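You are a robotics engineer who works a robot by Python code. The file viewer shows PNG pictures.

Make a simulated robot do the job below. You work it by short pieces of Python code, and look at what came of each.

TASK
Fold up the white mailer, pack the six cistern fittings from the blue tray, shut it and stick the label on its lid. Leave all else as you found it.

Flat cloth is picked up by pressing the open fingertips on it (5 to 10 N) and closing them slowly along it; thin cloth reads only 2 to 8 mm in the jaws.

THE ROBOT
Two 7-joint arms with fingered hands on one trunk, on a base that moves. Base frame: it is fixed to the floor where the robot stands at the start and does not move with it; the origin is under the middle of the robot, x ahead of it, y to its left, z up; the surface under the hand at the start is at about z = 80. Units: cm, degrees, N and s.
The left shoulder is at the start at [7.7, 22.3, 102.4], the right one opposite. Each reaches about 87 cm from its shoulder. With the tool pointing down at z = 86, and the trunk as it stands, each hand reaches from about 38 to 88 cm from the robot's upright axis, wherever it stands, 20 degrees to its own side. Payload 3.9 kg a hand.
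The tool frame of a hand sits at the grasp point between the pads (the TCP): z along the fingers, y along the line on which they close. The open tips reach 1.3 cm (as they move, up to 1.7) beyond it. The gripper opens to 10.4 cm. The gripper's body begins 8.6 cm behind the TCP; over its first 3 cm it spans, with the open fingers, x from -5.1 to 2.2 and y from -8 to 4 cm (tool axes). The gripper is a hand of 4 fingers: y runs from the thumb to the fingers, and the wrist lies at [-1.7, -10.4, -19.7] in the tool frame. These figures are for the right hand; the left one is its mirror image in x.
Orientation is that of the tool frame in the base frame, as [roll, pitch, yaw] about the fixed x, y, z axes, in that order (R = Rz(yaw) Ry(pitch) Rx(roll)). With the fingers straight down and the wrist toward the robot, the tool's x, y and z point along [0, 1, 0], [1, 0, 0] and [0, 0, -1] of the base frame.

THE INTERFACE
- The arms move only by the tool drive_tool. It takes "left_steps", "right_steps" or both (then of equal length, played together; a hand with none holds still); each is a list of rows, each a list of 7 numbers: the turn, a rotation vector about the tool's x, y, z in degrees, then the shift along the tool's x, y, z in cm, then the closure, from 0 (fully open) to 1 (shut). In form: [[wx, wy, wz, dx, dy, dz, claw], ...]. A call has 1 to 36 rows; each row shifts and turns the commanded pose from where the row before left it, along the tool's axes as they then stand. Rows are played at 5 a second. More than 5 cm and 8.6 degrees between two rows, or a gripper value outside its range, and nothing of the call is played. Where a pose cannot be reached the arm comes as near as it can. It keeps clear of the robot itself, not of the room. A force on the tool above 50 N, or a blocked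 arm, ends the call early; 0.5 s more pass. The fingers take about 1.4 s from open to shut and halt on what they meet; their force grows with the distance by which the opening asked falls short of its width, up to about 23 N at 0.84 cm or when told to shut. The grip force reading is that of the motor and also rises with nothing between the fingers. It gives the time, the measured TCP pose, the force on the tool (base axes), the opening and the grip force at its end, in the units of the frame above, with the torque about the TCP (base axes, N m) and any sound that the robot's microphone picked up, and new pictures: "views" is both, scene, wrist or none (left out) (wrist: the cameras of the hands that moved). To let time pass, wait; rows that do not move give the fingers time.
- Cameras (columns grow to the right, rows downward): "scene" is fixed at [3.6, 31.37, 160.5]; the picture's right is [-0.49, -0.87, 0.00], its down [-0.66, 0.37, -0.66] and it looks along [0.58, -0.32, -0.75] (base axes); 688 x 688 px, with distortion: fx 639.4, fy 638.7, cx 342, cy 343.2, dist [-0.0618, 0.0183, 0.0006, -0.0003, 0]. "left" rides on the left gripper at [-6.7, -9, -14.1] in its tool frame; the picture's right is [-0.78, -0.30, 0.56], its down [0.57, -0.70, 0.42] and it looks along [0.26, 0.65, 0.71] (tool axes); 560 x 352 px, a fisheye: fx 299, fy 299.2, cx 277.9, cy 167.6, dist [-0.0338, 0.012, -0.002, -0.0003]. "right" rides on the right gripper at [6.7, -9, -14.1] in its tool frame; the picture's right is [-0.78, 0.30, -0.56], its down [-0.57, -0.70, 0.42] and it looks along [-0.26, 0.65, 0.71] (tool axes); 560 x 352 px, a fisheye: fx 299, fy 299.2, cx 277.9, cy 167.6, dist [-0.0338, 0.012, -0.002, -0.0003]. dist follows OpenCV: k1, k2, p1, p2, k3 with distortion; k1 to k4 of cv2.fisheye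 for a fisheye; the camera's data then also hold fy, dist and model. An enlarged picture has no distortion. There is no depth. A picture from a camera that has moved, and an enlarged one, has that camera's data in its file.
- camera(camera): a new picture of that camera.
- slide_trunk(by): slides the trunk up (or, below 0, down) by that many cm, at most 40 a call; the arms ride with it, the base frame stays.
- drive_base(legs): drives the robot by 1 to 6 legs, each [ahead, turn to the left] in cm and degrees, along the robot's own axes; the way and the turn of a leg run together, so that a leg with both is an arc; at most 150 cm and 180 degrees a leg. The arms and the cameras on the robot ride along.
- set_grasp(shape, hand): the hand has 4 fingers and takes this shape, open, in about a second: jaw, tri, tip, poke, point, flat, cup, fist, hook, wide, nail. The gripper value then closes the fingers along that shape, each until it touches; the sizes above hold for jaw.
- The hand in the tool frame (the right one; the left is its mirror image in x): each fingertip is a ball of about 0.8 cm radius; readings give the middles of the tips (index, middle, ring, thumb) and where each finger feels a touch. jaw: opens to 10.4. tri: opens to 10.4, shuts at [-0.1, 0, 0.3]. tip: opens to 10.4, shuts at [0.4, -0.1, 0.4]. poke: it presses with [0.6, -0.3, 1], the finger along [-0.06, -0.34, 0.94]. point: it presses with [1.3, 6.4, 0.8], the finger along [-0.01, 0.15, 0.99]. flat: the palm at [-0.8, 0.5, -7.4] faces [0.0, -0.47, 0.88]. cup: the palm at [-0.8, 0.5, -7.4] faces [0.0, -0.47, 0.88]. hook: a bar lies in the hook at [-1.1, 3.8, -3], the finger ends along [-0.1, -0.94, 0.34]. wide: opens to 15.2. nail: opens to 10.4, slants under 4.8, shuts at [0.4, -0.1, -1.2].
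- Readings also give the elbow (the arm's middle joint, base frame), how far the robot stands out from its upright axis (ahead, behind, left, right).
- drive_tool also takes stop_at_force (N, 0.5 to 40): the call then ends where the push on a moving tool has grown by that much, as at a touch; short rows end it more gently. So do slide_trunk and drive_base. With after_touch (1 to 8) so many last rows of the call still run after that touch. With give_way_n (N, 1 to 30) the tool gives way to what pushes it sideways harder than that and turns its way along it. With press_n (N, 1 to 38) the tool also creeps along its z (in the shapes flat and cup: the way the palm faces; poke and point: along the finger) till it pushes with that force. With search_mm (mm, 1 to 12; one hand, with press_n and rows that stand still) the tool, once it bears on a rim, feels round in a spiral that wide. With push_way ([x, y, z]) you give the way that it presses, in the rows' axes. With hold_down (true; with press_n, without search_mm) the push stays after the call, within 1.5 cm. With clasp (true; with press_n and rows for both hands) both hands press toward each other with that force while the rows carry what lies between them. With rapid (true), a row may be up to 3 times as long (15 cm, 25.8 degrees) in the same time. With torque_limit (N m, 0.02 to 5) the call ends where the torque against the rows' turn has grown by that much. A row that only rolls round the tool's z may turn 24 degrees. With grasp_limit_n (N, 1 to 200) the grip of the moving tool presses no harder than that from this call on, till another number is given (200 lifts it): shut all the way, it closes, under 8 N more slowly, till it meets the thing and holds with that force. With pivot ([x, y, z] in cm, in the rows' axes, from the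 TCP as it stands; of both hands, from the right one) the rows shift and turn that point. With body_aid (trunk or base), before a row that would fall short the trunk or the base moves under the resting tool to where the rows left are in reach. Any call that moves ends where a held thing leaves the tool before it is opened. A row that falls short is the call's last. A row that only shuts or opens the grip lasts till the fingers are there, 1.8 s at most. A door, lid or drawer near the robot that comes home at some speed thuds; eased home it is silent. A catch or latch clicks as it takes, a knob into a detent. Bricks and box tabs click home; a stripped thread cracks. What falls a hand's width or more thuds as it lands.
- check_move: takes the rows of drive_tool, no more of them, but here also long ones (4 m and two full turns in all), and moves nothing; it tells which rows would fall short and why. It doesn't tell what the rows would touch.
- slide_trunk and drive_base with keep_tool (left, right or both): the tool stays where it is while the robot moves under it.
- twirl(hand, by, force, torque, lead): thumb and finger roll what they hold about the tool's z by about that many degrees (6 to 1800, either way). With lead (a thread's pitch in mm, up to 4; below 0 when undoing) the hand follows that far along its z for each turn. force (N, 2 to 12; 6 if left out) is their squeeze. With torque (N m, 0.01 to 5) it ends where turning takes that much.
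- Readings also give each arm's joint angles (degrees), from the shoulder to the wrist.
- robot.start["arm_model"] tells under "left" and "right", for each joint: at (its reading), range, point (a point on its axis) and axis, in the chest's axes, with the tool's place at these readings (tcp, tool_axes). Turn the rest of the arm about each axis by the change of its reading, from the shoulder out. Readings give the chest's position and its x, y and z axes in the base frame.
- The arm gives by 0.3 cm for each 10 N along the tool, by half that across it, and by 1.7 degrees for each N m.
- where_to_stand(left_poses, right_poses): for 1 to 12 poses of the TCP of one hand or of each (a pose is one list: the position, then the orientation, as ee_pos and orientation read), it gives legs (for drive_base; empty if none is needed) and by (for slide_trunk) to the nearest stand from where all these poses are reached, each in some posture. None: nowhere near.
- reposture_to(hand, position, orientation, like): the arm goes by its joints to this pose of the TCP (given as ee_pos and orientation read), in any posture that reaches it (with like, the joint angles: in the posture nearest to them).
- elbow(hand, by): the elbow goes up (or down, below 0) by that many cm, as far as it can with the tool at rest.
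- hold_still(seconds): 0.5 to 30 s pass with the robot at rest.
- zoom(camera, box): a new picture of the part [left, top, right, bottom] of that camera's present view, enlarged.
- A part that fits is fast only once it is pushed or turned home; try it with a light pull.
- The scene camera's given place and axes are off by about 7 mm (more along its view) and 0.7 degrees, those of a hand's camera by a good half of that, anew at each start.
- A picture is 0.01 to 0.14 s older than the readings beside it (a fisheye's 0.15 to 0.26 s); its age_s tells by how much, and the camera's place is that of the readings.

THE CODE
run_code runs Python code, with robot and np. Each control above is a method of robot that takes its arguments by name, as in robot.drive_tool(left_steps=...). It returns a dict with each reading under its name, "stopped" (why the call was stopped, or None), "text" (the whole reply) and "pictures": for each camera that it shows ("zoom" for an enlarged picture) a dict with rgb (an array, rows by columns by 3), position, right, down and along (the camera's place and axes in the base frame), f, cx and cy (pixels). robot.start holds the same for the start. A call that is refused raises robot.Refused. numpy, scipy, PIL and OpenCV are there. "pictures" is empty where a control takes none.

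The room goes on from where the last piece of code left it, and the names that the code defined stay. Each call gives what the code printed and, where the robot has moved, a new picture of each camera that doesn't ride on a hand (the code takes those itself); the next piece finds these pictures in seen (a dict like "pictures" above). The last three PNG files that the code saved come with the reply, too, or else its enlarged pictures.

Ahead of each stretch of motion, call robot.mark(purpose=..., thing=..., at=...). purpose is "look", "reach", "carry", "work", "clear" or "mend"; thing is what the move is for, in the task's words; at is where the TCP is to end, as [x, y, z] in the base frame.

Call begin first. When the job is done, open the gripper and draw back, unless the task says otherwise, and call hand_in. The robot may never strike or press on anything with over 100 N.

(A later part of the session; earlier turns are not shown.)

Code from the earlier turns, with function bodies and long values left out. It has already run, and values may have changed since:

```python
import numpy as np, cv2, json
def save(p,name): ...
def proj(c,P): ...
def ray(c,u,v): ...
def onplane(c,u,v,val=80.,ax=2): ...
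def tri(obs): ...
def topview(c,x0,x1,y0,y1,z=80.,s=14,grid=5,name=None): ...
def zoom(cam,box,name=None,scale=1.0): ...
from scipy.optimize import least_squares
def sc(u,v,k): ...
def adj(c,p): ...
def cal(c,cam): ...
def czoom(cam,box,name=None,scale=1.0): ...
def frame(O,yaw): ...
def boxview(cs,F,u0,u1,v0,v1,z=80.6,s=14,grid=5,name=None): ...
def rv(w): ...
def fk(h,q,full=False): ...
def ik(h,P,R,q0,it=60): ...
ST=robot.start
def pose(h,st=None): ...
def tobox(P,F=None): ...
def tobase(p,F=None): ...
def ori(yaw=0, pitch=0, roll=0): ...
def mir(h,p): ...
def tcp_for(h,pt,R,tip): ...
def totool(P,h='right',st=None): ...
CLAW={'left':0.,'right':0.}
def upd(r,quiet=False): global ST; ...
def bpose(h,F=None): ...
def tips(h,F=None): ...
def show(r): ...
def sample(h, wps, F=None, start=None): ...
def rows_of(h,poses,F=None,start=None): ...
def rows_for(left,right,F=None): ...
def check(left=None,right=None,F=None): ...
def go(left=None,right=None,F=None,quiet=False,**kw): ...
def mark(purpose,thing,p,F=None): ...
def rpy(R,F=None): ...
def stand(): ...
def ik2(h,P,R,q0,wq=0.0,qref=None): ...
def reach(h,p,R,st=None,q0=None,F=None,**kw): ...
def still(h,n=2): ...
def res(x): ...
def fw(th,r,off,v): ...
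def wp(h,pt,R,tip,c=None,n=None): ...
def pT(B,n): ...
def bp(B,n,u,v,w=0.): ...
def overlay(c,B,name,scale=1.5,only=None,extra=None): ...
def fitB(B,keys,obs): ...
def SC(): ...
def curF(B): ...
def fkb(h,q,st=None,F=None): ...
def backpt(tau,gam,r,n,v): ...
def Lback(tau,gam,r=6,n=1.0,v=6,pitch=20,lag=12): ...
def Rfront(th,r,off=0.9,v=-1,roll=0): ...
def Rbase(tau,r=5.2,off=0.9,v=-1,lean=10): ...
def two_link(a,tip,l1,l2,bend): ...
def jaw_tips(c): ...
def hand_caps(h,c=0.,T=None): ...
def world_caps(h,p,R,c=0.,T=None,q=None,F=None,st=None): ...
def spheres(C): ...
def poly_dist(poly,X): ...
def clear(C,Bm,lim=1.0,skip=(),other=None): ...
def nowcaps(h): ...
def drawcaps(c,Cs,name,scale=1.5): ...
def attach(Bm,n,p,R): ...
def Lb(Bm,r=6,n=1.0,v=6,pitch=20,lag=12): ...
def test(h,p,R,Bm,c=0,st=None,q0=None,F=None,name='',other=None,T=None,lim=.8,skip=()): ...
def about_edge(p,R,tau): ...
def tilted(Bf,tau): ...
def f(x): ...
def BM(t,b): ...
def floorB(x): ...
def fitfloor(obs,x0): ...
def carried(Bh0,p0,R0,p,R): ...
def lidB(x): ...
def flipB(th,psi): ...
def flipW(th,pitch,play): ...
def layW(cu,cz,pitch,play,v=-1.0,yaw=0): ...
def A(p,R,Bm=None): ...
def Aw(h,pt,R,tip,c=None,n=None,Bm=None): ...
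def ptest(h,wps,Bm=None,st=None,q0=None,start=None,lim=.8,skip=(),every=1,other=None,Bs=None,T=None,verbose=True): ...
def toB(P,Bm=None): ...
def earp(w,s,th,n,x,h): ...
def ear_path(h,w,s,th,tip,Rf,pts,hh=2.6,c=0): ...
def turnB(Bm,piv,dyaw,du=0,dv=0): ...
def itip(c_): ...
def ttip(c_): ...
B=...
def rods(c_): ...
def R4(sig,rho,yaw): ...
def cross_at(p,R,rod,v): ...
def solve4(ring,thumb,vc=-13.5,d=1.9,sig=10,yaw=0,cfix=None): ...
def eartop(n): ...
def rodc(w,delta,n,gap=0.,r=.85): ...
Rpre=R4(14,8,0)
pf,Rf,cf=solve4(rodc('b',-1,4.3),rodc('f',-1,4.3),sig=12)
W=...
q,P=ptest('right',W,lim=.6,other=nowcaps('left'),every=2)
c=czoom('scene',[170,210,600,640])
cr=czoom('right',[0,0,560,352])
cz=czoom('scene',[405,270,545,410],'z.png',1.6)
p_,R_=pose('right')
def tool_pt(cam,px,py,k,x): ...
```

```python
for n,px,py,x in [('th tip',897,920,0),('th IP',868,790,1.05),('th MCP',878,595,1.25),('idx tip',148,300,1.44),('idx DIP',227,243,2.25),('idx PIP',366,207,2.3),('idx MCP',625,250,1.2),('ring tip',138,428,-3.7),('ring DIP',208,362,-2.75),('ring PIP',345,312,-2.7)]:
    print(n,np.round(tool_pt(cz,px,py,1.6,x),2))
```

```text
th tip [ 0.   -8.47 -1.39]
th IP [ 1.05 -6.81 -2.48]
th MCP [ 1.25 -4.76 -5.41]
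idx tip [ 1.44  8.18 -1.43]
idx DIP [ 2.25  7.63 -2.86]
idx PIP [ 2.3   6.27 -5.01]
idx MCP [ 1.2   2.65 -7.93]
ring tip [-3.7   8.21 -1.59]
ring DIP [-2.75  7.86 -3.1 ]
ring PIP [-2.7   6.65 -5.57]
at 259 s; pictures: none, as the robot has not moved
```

```python
def wide_pts(c_):
    g=8.2-7.35*c_
    tz=np.interp(g,[0.8,6,7.2,8.2],[0.1,0.05,-0.5,-1.35])
    ring=np.array([np.interp(g,[.8,6,8.2],[-3,-3.5,-3.65]),g+np.interp(g,[.8,3.6,6,8.2],[.6,.2,-.3,-.65]),tz-1.55])
    th=np.array([0,-(g+np.interp(g,[.8,3.6,6,8.2],[.6,0,-.9,-1.6])),tz-1.5])
    T=[[1.2,g,tz+.2],[-1.14,g,tz+.3],[ring[0],g-.1,tz],[0,-g,tz]]
    return ring,th,np.array(T)
def solveW(ring,thumb,vc=-13.15,sig=11,cfix=None,pr=True):
    def mk(x):
        c_=x[0] if cfix is None else cfix; R=R4(sig,x[1],0); a,b,T=wide_pts(c_)
        p=np.array([ring[0],vc,ring[1]])-R@a; return p,R,c_,p+R@b
    def f(x):
        P=mk(x)[3]; return [(P[0]-thumb[0]) if cfix is None else x[0]-.5,P[2]-thumb[1]]
    x=least_squares(f,[.3,15],bounds=([0,-40],[1,60])).x; p,R,c_,P=mk(x)
    if pr: print(f'c {c_:.2f} rho {x[1]:.0f} ring {np.round(ring,1)} thumb {np.round(P,1)} (want {np.round(thumb,1)}) tcp {np.round(p,1)} wrist {np.round(p+R@np.array([-1.7,-10.4,-19.7]),1)}')
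    return p,R,c_
B['back']=55.7
K=[solveW(rodc('b',34,4.0,0.9),(0,92.6),cfix=0,sig=13),solveW(rodc('b',32,4.2),(0,92.0),cfix=0,sig=12),solveW(rodc('b',18,4.3),(0,91.6),cfix=0),solveW(rodc('b',4,4.4),(0,90.7),cfix=0)]
W=[(*A(p,R),c_,n) for (p,R,c_),n in zip(K,(3,2,3,3))]
angs=[56,56,56,56,58,62,67,72,78,83,86]
q,P=ptest('right',W,Bs=lambda i:{**B,'back':angs[min(i,10)]},lim=1.5,other=nowcaps('left'),T=ST['right_fingertips'])
check(right=W)
print(clear(nowcaps('left'),{**B,'back':92,'front':92},3))
K2=[solveW(rodc('b',4,4.4),rodc('f',33,4.4)),solveW(rodc('b',3,4.4),rodc('f',22,4.5)),solveW(rodc('b',1,4.5),rodc('f',11,4.6)),solveW(rodc('b',-1,4.6),rodc('f',-1,4.7))]
```

```text
c 0.00 rho 4 ring [10.1 90. ] thumb [ -4.3 -12.5  92.6] (want [ 0.  92.6]) tcp [ 2.3 -9.6 92.4] wrist [ -7.9 -29.3  94.5]
c 0.00 rho 4 ring [ 9.1 89.3] thumb [ -5.2 -12.5  92. ] (want [ 0. 92.]) tcp [ 1.4 -9.7 91.8] wrist [ -8.9 -29.4  93.6]
c 0.00 rho 5 ring [ 6.8 89.2] thumb [ -7.6 -12.6  91.6] (want [ 0.  91.6]) tcp [-1.  -9.7 91.6] wrist [-11.2 -29.6  92.8]
c 0.00 rho 6 ring [ 4.6 88.6] thumb [ -9.9 -12.7  90.7] (want [ 0.  90.7]) tcp [-3.3 -9.8 90.8] wrist [-13.5 -29.6  91.9]
0 [ -4.4 -12.4  93.9] [  6  46   5 100 115 -52  13] dq19  | 
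1 [ -4.8 -11.6  93. ] [  5  39   9 102 106 -57  18] dq9  | 
2 [ -5.1 -11.2  92.4] [  5  35  10 103 102 -59  20] dq4  | ring2/ebR:0.6 ringT/ebR:0.7
3 [ -5.5 -11.3  92. ] [  4  32  12 103 100 -61  20] dq3  | ring2/ebR:0.0 ringT/ebR:0.1
4 [ -6.1 -11.4  91.8] [  4  30  13 104  99 -63  20] dq2  | ring2/ebR:-0.2 ringT/ebR:-0.2
5 [ -6.8 -11.5  91.7] [  3  29  14 105  99 -64  19] dq1  | ring2/ebR:-0.3 ringT/ebR:-0.3 th2/efR:1.5
6 [ -7.6 -11.6  91.7] [  1  28  15 106  99 -64  19] dq1  | ring2/ebR:-0.2 ringT/ebR:-0.2 th2/efR:1.4
7 [ -8.5 -11.7  91.6] [  0  27  16 107 100 -65  18] dq1  | ring2/ebR:-0.1 ringT/ebR:-0.1 th2/efR:1.4
8 [ -9.3 -11.7  91.4] [ -2  27  17 109 100 -65  17] dq2  | ringT/ebR:-0.1 ring2/ebR:-0.0 th2/efR:1.5
9 [-10.2 -11.8  91. ] [ -3  26  17 110 101 -65  16] dq2  | ringT/ebR:-0.1 ring2/ebR:-0.0
10 [-10.7 -11.9  90.8] [ -4  26  18 110 101 -65  16] dq1  | ringT/ebR:-0.1 ring2/ebR:-0.0
right 11 rows; max step 1.21 max turn 1.9
every row is in reach
right fingertips at the last pose, as now bent (base frame): [[46.6, -9.4, 93.3], [47.1, -9.7, 90.8], [47.5, -10.4, 88.3], [31.0, -14.4, 90.2]]
flange/dustL:-1.4 palm/dustL:-0.0 thT/sideL:0.1 palm/lid:0.2 midT/base:0.2 idxT/base:0.2 thT/table:0.3 midT/table:0.4 idxT/table:0.4 wrist/dustL:0.6 ringT/base:0.7 ring1/lid:0.9 ringT/table:0.9 ring1/back:1.2 ring2/back:1.5 palm/back:1.6 ring1/dustL:1.7 ring2/lid:1.7 ringT/back:1.8 idx2/base:2.3 mid2/base:2.3 th2/sideL:2.3 fore/dustL:2.4 palm/ebL:2.4 idx2/table:2.5 mid2/table:2.5 th2/table:2.5 thT/inL:2.6 ring2/base:2.7 th1/ebL:2.8 ring2/table:2.9 th1/dustL:3.0
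c 0.08 rho 12 ring [ 4.6 88.6] thumb [ -9.1 -12.9  89.4] (want [-9.1 89.4]) tcp [ -3.1 -10.4  90.2] wrist [-12.9 -30.5  90.2]
c 0.27 rho 13 ring [ 4.4 88.5] thumb [ -7.3 -12.9  89.4] (want [-7.3 89.4]) tcp [ -2.1 -11.2  90.3] wrist [-11.9 -31.3  90.1]
c 0.49 rho 17 ring [ 4.  88.4] thumb [ -5.4 -13.   89. ] (want [-5.4 89. ]) tcp [ -1.4 -11.3  89.9] wrist [-10.8 -31.6  89.1]
c 0.71 rho 27 ring [ 3.6 88.2] thumb [ -3.5 -13.1  88.2] (want [-3.5 88.2]) tcp [ -0.7 -11.4  89.3] wrist [ -9.3 -32.   87. ]
at 261 s; pictures: scene
```

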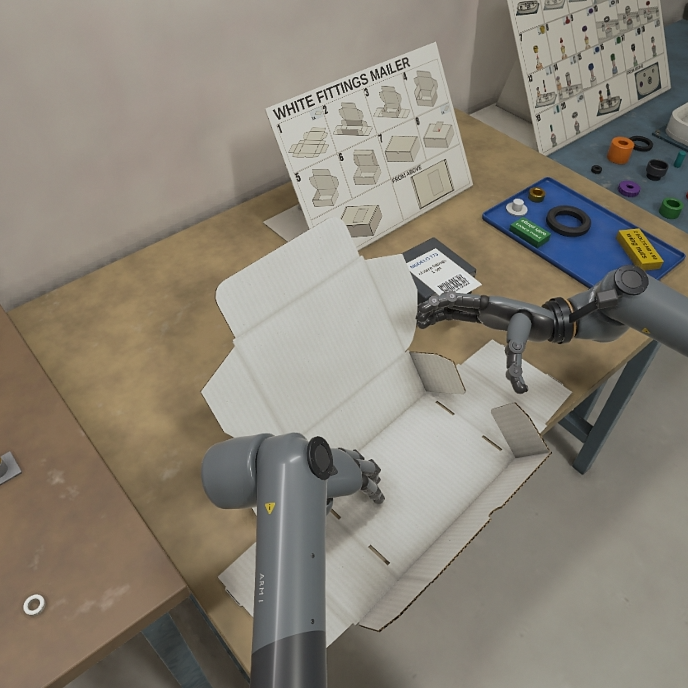

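```python
K[-1]=solveW(rodc('b',7,4.4),(0,90.8),cfix=0)
W=[(*A(p,R),c_,n) for (p,R,c_),n in zip(K,(3,2,3,3))]
mark('work','white mailer: stand the back wall up',W[-1][0])
r=go(right=W)
c=czoom('scene',[300,230,600,530]); overlay(c,{**B,'back':83},'z.png',1.6)
cr=czoom('right',[130,100,430,352]); overlay(cr,{**B,'back':83},'r.png',1.3)
print(np.round(toB(tips('right')),2))
```

```text
c 0.00 rho 6 ring [ 5.  88.8] thumb [ -9.5 -12.7  90.8] (want [ 0.  90.8]) tcp [-2.9 -9.8 91. ] wrist [-13.1 -29.6  91.9]
t 263.7 stopped: None
  left jaw tcp [-6.38 10.53 81.36] F [-0.9  2.2 16.6] w 9.03 gf 0.1 q [ 48  21 -36  79  77 -82 -54]
  right wide tcp [-10.24 -11.84  90.9 ] F [-1.  -0.4  1.1] w 15.18 gf 0.0 q [ -6  58   0 106 137 -42  -1]
  * left_still pressing with 16
  * left_touch [None, [1.06, 6.3, 1.09], None, [-0.39, -6.39, 0.91]]
  * right_touch [None, None, [-4.33, 8.15, -2.51], None]
  * right joints allow a turn about the tool's z of [170.0, -100.0]
[[  5.18 -10.74  93.48]
 [  5.63 -11.05  90.98]
 [  5.84 -11.9   88.55]
 [-11.16 -11.31  90.24]]
at 265 s; pictures: scene, z.png, r.png
```

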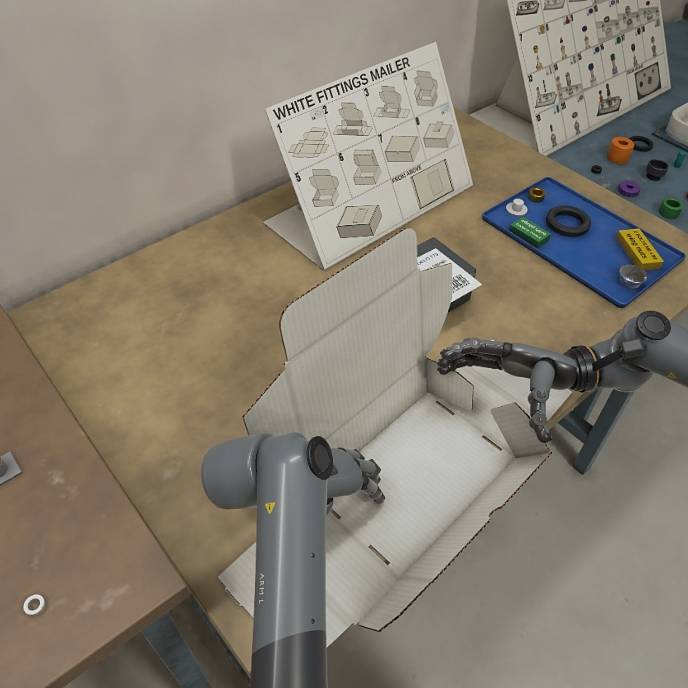

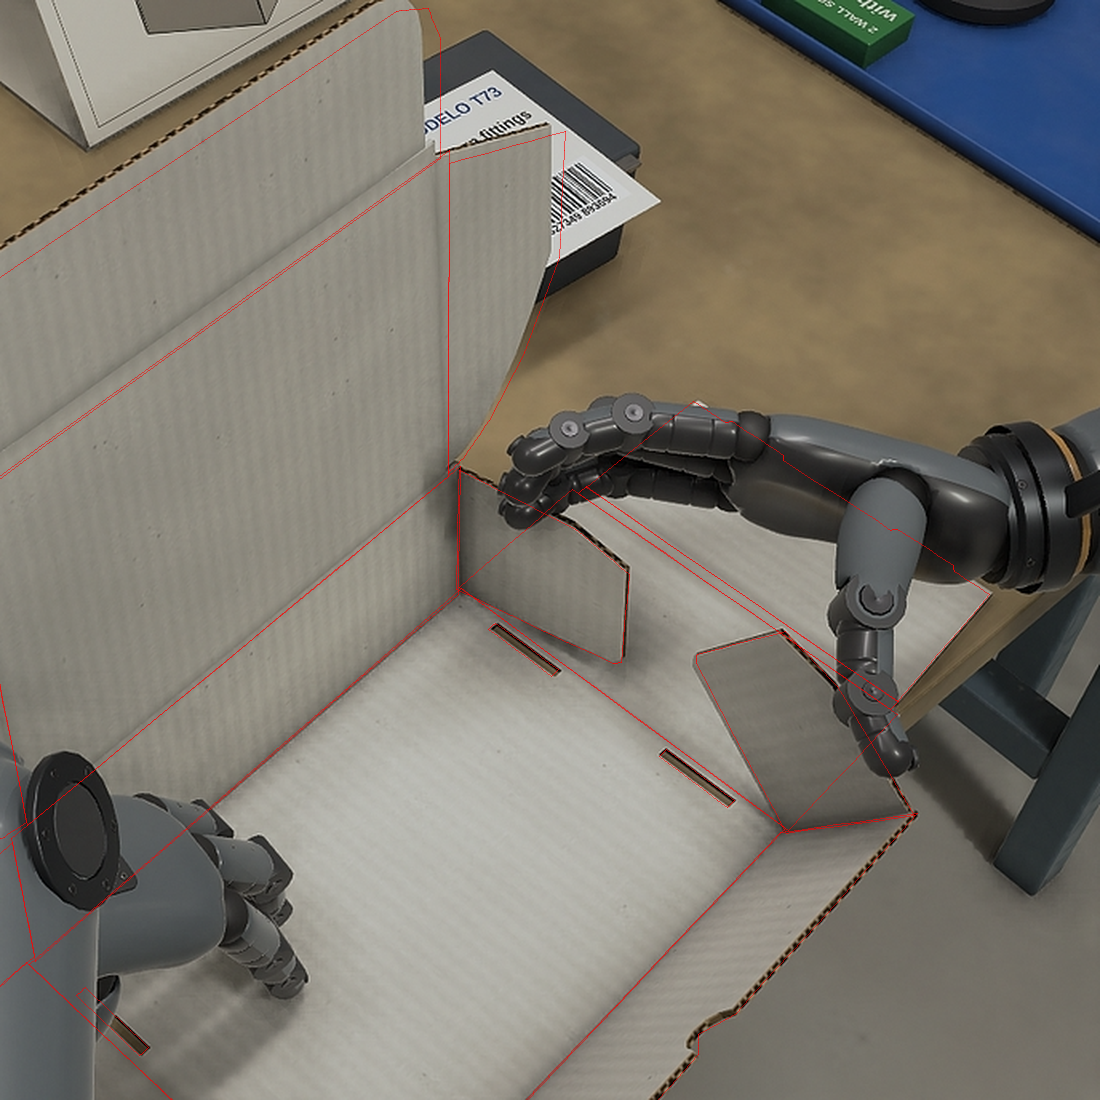

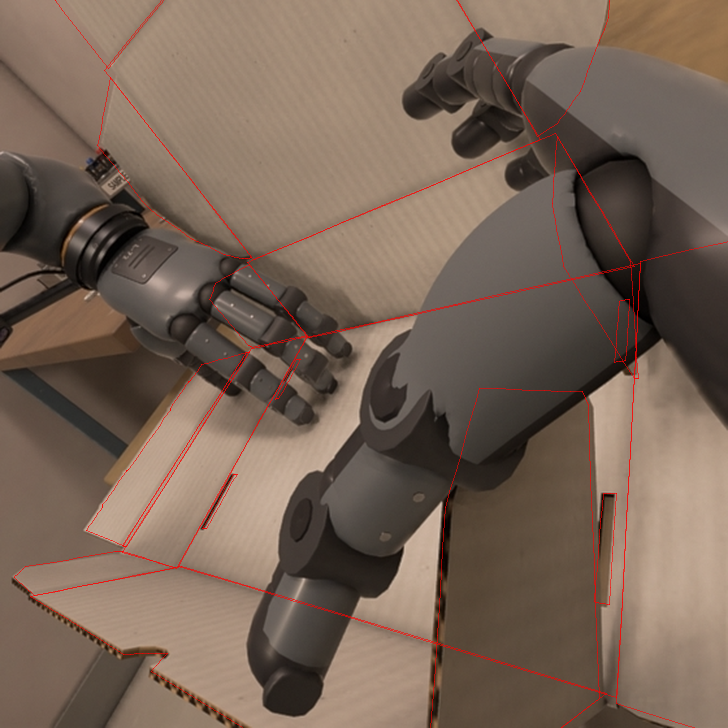

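```python
vc=-12.9
K2=[solveW(rodc('b',7,4.4),rodc('f',34,4.2),vc),solveW(rodc('b',5,4.4),rodc('f',22,4.4),vc),solveW(rodc('b',3,4.4),rodc('f',11,4.5),vc),solveW(rodc('b',0,4.5),rodc('f',0,4.6),vc)]
W=[(*A(p,R),c_,n) for (p,R,c_),n in zip(K2,(3,3,3,4))]
check(right=W)
mark('work','white mailer: stand the front wall up',W[-1][0])
r=go(right=W)
B3={**B,'back':90,'front':90,'lid':-3}
c=czoom('scene',[330,290,600,560]); overlay(c,B3,'z.png',1.6)
cr=czoom('right',[130,100,430,352]); overlay(cr,B3,'r.png',1.3)
print(np.round(toB(tips('right')),2),ST['right_fingertips'])
```

```text
c 0.01 rho 12 ring [ 5.  88.8] thumb [ -9.5 -12.7  89.3] (want [-9.5 89.3]) tcp [-3.1 -9.8 90.1] wrist [-12.9 -29.8  90.1]
c 0.23 rho 13 ring [ 4.7 88.6] thumb [ -7.3 -12.7  89.4] (want [-7.3 89.4]) tcp [ -2.1 -10.8  90.3] wrist [-11.8 -30.9  90. ]
c 0.44 rho 17 ring [ 4.4 88.5] thumb [ -5.5 -12.8  89. ] (want [-5.5 89. ]) tcp [ -1.3 -11.1  90. ] wrist [-10.7 -31.3  89.2]
c 0.67 rho 25 ring [ 3.9 88.3] thumb [ -3.8 -12.9  88.3] (want [-3.8 88.3]) tcp [ -0.7 -11.2  89.4] wrist [ -9.4 -31.7  87.3]
right 13 rows; max step 0.64 max turn 2.61
every row is in reach
right fingertips at the last pose, as now bent (base frame): [[48.1, -10.0, 94.4], [49.4, -10.0, 92.1], [50.7, -10.5, 89.9], [34.6, -15.4, 86.2]]
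t 270.4 stopped: None
  left jaw tcp [-6.38 10.51 81.34] F [ 0.8  1.  15.9] w 9.02 gf 0.0 q [ 48  21 -36  79  77 -82 -54]
  right wide tcp [ -7.97 -13.07  89.49] F [ 3.6 -2.6  6.5] w 4.55 gf 0.0 q [  2  44   4  90 137 -59 -23]
  * left_still pressing with 16
  * left_touch [None, [0.93, 6.33, 1.19], None, [-0.35, -6.51, 0.82]]
  * right_touch [None, None, [-3.98, 4.09, -1.1], [-0.59, -4.77, -4.6]]
  * right joints allow a turn about the tool's z of [180.0, -70.0]
[[  1.89 -10.33  91.69]
 [  2.69 -10.73  89.75]
 [  3.9  -11.48  88.06]
 [ -3.54 -11.16  88.24]] [[1.02, 3.31, 0.41], [-1.11, 3.19, 0.4], [-3.26, 3.52, 0.0], [0.11, -3.11, 0.28]]
at 271 s; pictures: scene, z.png, r.png
```

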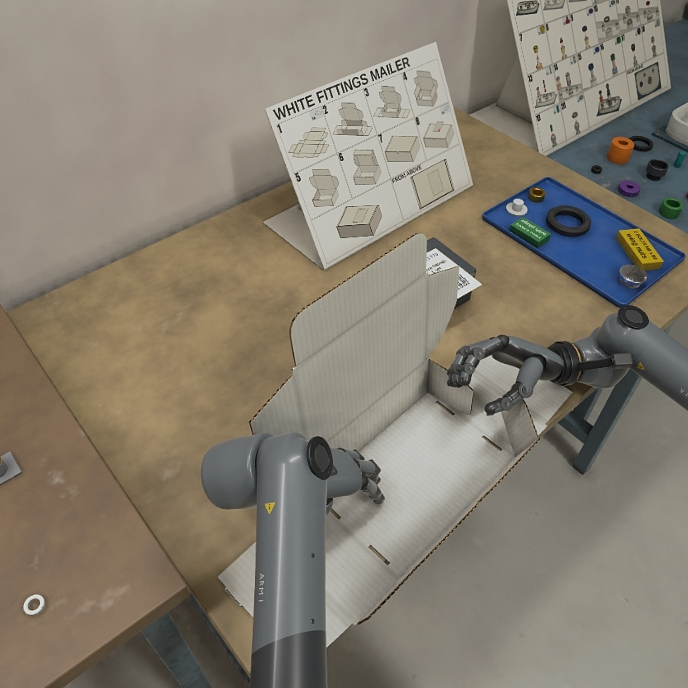

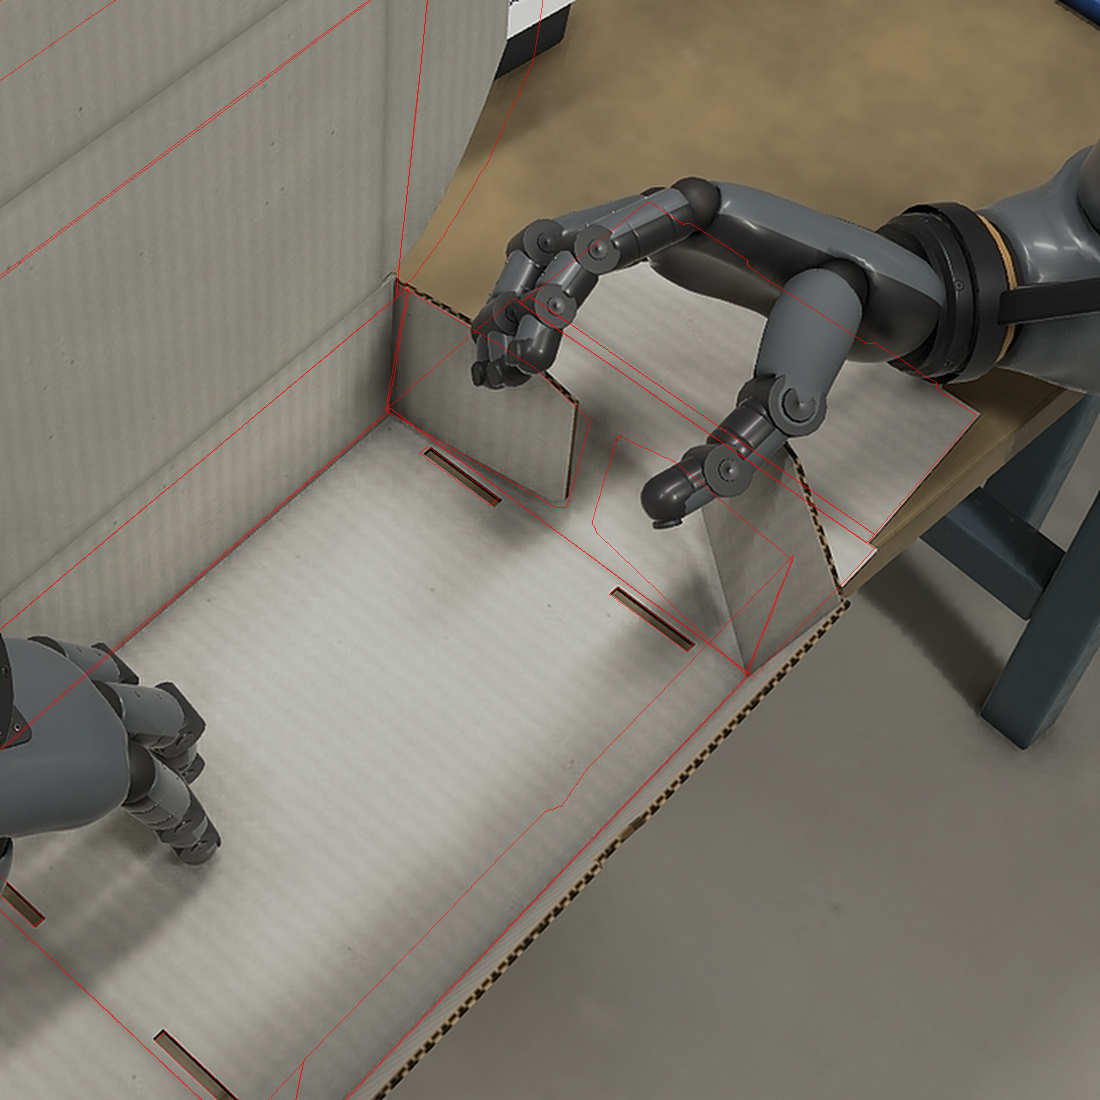

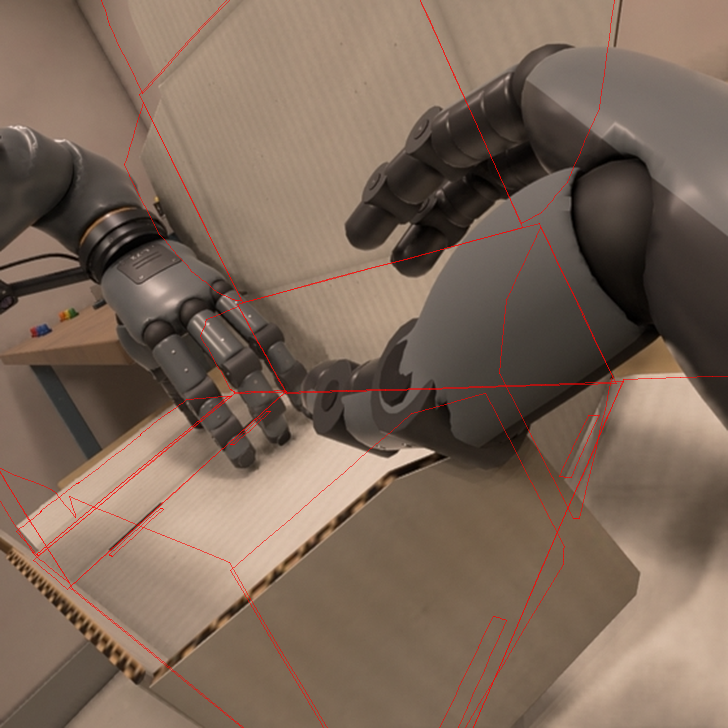

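```python
B3=fitB({**B,'front':75,'efR':57,'back':87},['front','efR','back','ebR'],[(c,1.6,'front',-16.28,-12.5,848,603),(cr,1.3,'front',-16.28,-12.5,150,683),(cr,1.3,'efR',-15.7,-17.95,392,478),(cr,1.3,'efR',-8.95,-20.45,639,583),(c,1.6,'ebR',14.4,-20.45,578,402),(c,1.6,'ebR',9.0,-20.45,567,500),(c,1.6,'back',16.2,-12.5,398,280)])
cs=czoom('scene',[170,210,600,640])
B3['lid']=-4
overlay(cs,B3,'z.png',1.6)
p,R=bpose('right')
for t in ST['right_touch']:
    if t is not None:
        P=p+R@np.array(t); print(np.round(toB(P),2))
        for n in('efR','ebR'):
            Rn,tn=pT(B3,n); print('  ',n,np.round(Rn.T@(P-tn),2))
cz=czoom('scene',[440,320,570,450],'z2.png',1.5)
p_,R_=pose('right')
```

```text
{'front': 74.08, 'efR': 54.7, 'back': 85.25, 'ebR': 82.8} res [2.4 5.4 0.6 4.4 1.4 0.8 1.8]
[  4.72 -12.64  87.87]
   efR [-12.26 -24.62   8.41]
   ebR [ 15.83 -16.82   0.4 ]
[ -4.74 -16.21  87.9 ]
   efR [-14.88 -19.26   0.25]
   ebR [ 15.07 -26.62  -1.95]
at 274 s; pictures: z.png, z2.png
```

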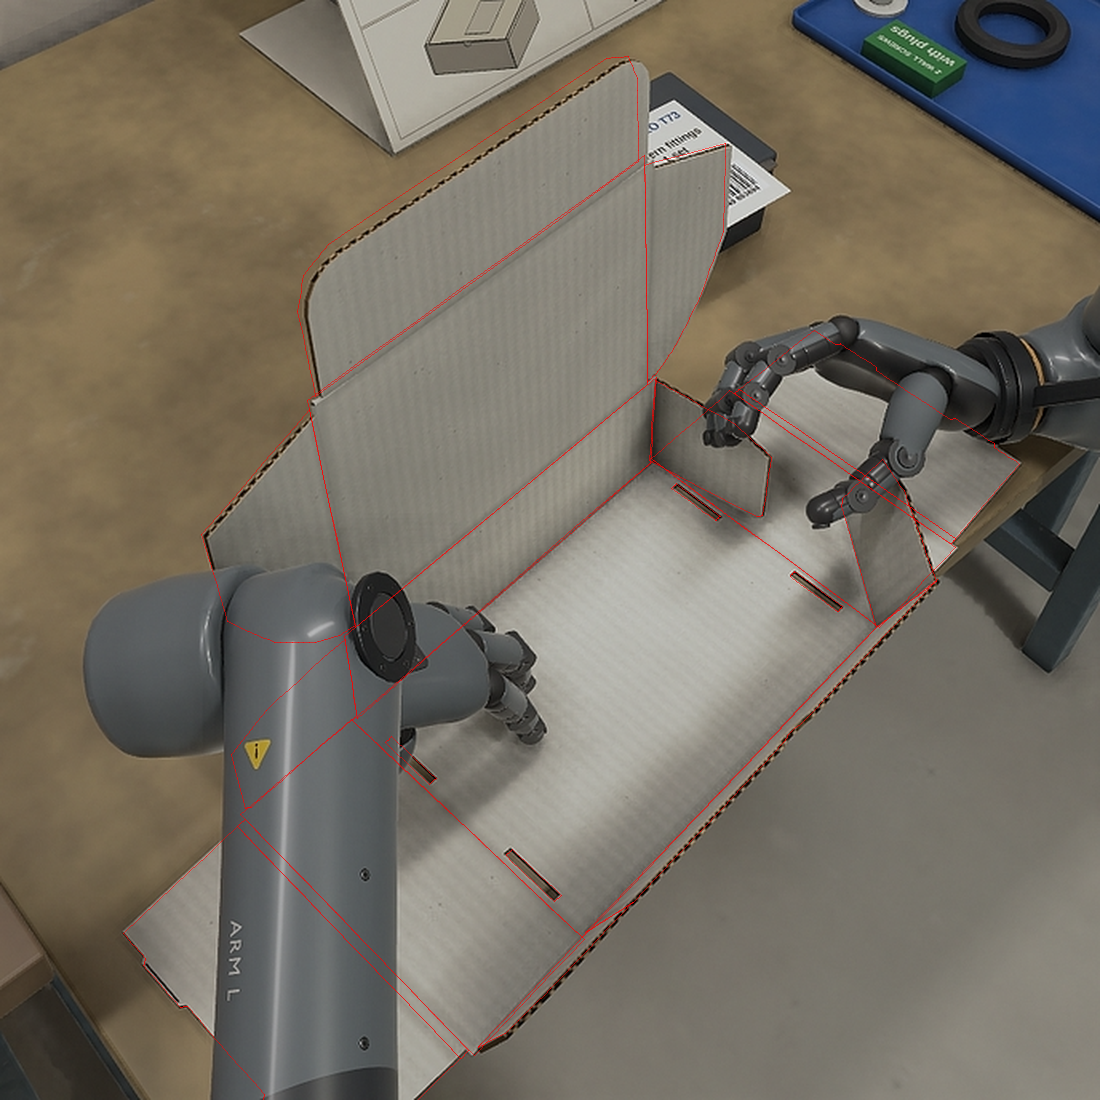

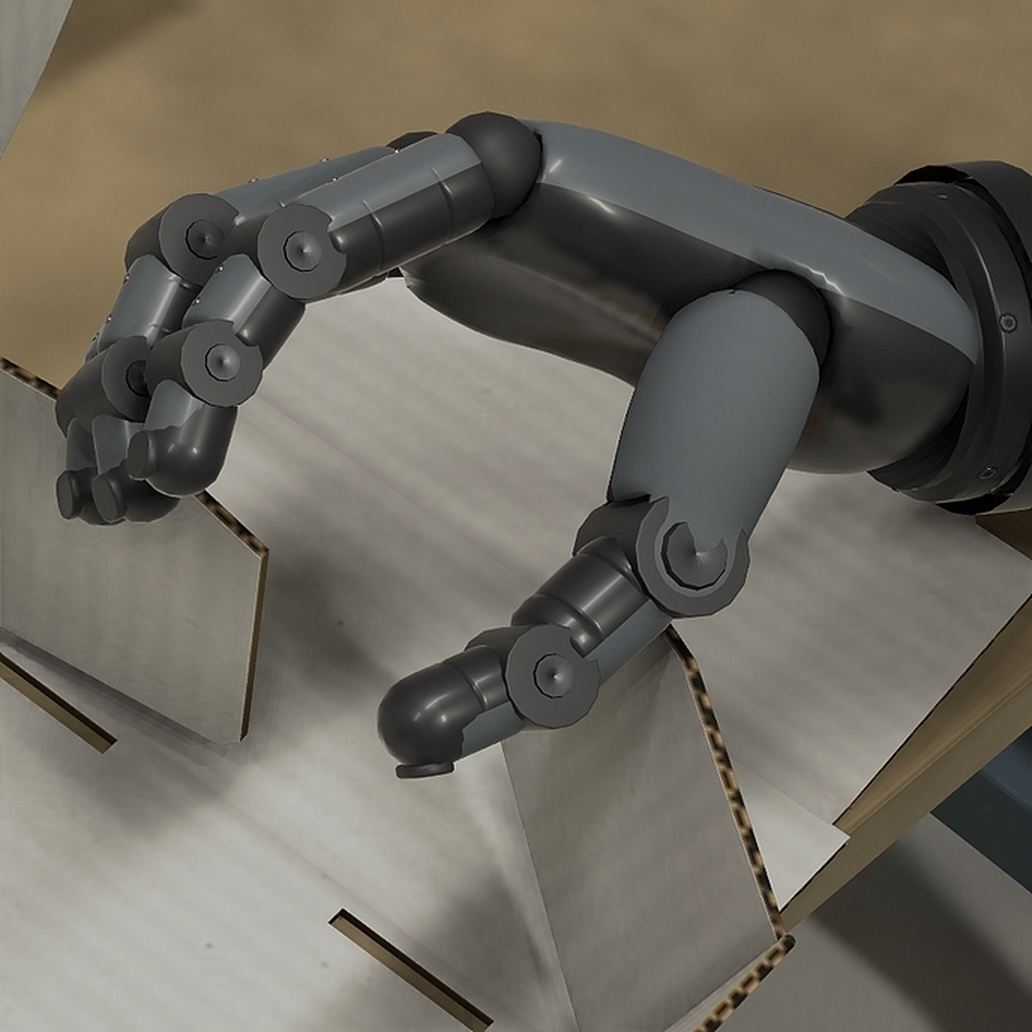

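```python
B.update({k:B3[k] for k in('front','efR','back','ebR','lid')})
def ringpose(ring,rho,c_,vc=-12.9,sig=11,yaw=0):
    R=R4(sig,rho,yaw); a,b,T=wide_pts(c_); return np.array([ring[0],vc,ring[1]])-R@a,R
p,R=bpose('right'); a=wide_pts(CLAW['right'])[0]; print(np.round(toB(p+R@a),2),CLAW)
K=[((3.8,88.3),17,.62,2),((3.55,88.2),11,.35,3),((3.2,88.0),10,0,4)]
W=[(*A(*ringpose(k[0],k[1],k[2])),k[2],k[3]) for k in K]
for w in W:
    print(np.round(toB(w[0]),1),'thumb MCP',np.round(toB(w[0]+w[1]@np.array([0,-4.8,-5.4])),1))
check(right=W)
def down_in_tool(h): return [float(x) for x in bpose(h)[1].T@np.array([0,0,-1.])]
mark('mend','white mailer: hold the back wall by its ear',W[-1][0])
r=go(right=W)
c=czoom('scene',[330,290,600,560]); overlay(c,{**B,'back':91,'front':58},'z.png',1.6)
print(np.round(toB(tips('right')),2))
```

```text
[  3.91 -12.92  88.38] {'left': 0.0, 'right': 0.6656}
[ -0.8 -11.1  90. ] thumb MCP [ -5.4 -16.6  89.6]
[ -2.4 -11.   90.2] thumb MCP [ -7.1 -16.5  90.4]
[-4.9 -9.6 89.7] thumb MCP [ -9.6 -15.1  89.9]
right 9 rows; max step 0.88 max turn 4.37
every row is in reach
right fingertips at the last pose, as now bent (base frame): [[39.7, -9.5, 91.0], [40.1, -9.9, 89.0], [40.8, -10.4, 87.1], [33.9, -11.7, 89.1]]
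t 278.6 stopped: None
  left jaw tcp [-6.3  10.53 81.24] F [ 1.1 -0.5 14.6] w 9.09 gf 0.0 q [ 48  21 -36  79  77 -82 -54]
  right wide tcp [-12.46 -11.74  89.66] F [-2.1 -0.3  4. ] w 12.53 gf 0.0 q [-10  54   3 107 137 -45  -8]
  * left_still pressing with 16
  * left_touch [None, [0.91, 6.25, 1.25], None, [-0.42, -6.45, 0.82]]
  * right_touch [None, None, [-4.32, 6.82, -3.34], None]
  * right joints allow a turn about the tool's z of [190.0, -100.0]
[[  1.48  -9.26  92.17]
 [  1.98  -9.56  89.83]
 [  2.8  -10.46  87.56]
 [-11.84 -10.02  88.49]]
at 279 s; pictures: scene, z.png
```

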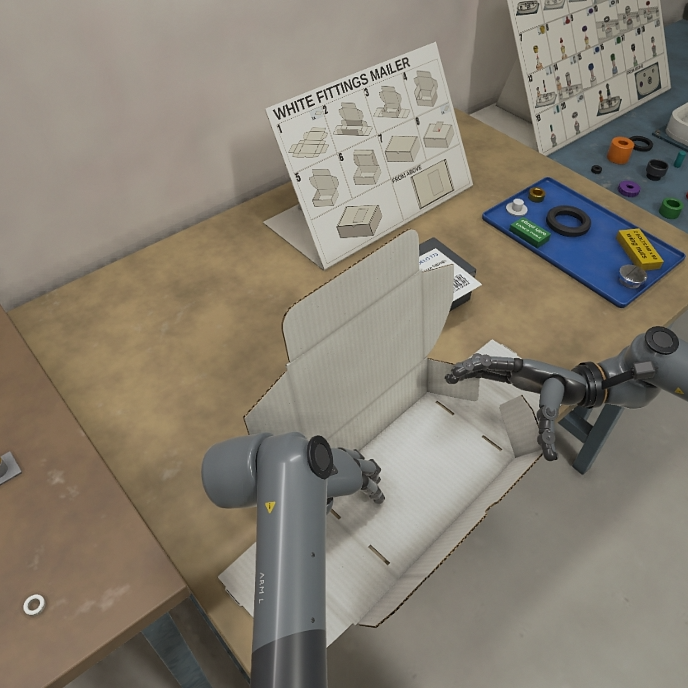

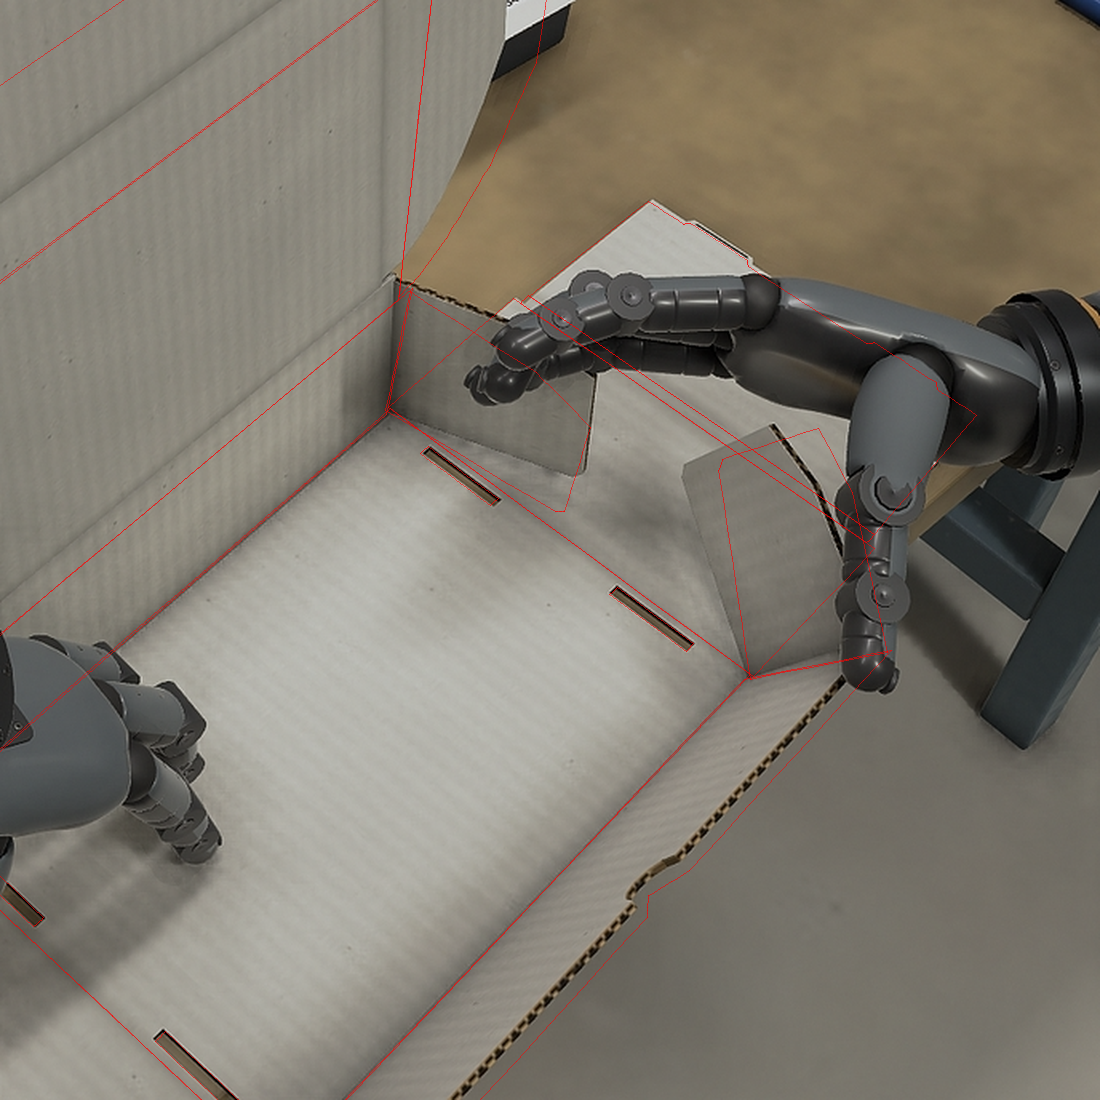

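```python
r=upd(robot.hold_still(seconds=0.6)); print(ST['right_fingertips'])
print(np.round(toB(tips('right')),2))
c=czoom('scene',[330,290,600,560])
B3=fitB({**B,'front':63,'efR':65},['front','efR','back','ebR'],[(c,1.6,'front',-16.28,1.1,630,897),(c,1.6,'efR',-14.5,-20.45,774,424),(c,1.6,'efR',-8.95,-20.45,684,465),(c,1.6,'ebR',9.0,-20.45,583,473),(c,1.6,'back',16.2,-12.5,397,278)])
overlay(c,B3,'z.png',1.6)
cl=czoom('left',[0,0,560,352]); overlay(cl,B3,'l.png',1.5)
cr=czoom('right',[60,30,430,352]); overlay(cr,B3,'r.png',1.3)
```

```text
t 281.4 stopped: None
  left jaw tcp [-6.31 10.52 81.26] F [-0.7  1.2 16. ] w 9.17 gf 0.0 q [ 48  21 -36  79  77 -82 -54]
  right wide tcp [-12.41 -11.66  89.54] F [-0.2  0.  -0.2] w 15.18 gf 0.0 q [-10  54   3 107 137 -45  -7]
  * left_mean force [-0.78, 0.32, 16.05]
  * left_still pressing with 16
  * left_touch [None, [0.98, 6.29, 1.25], None, [-0.32, -6.43, 0.8]]
  * right_mean force [0.45, 0.62, 0.16]
[[1.43, 8.26, -1.44], [-1.04, 8.39, -1.37], [-3.73, 8.35, -1.69], [0.01, -8.45, -1.39]]
[[  2.9  -10.27  92.62]
 [  3.47 -10.65  90.24]
 [  3.9  -11.45  87.69]
 [-13.3  -11.02  88.34]]
{'front': 63.52, 'efR': 62.28, 'back': 85.6, 'ebR': 72.03} res [1.4 1.4 1.  0.1 0.1]
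at 284 s; pictures: scene, z.png, l.png, r.png
```

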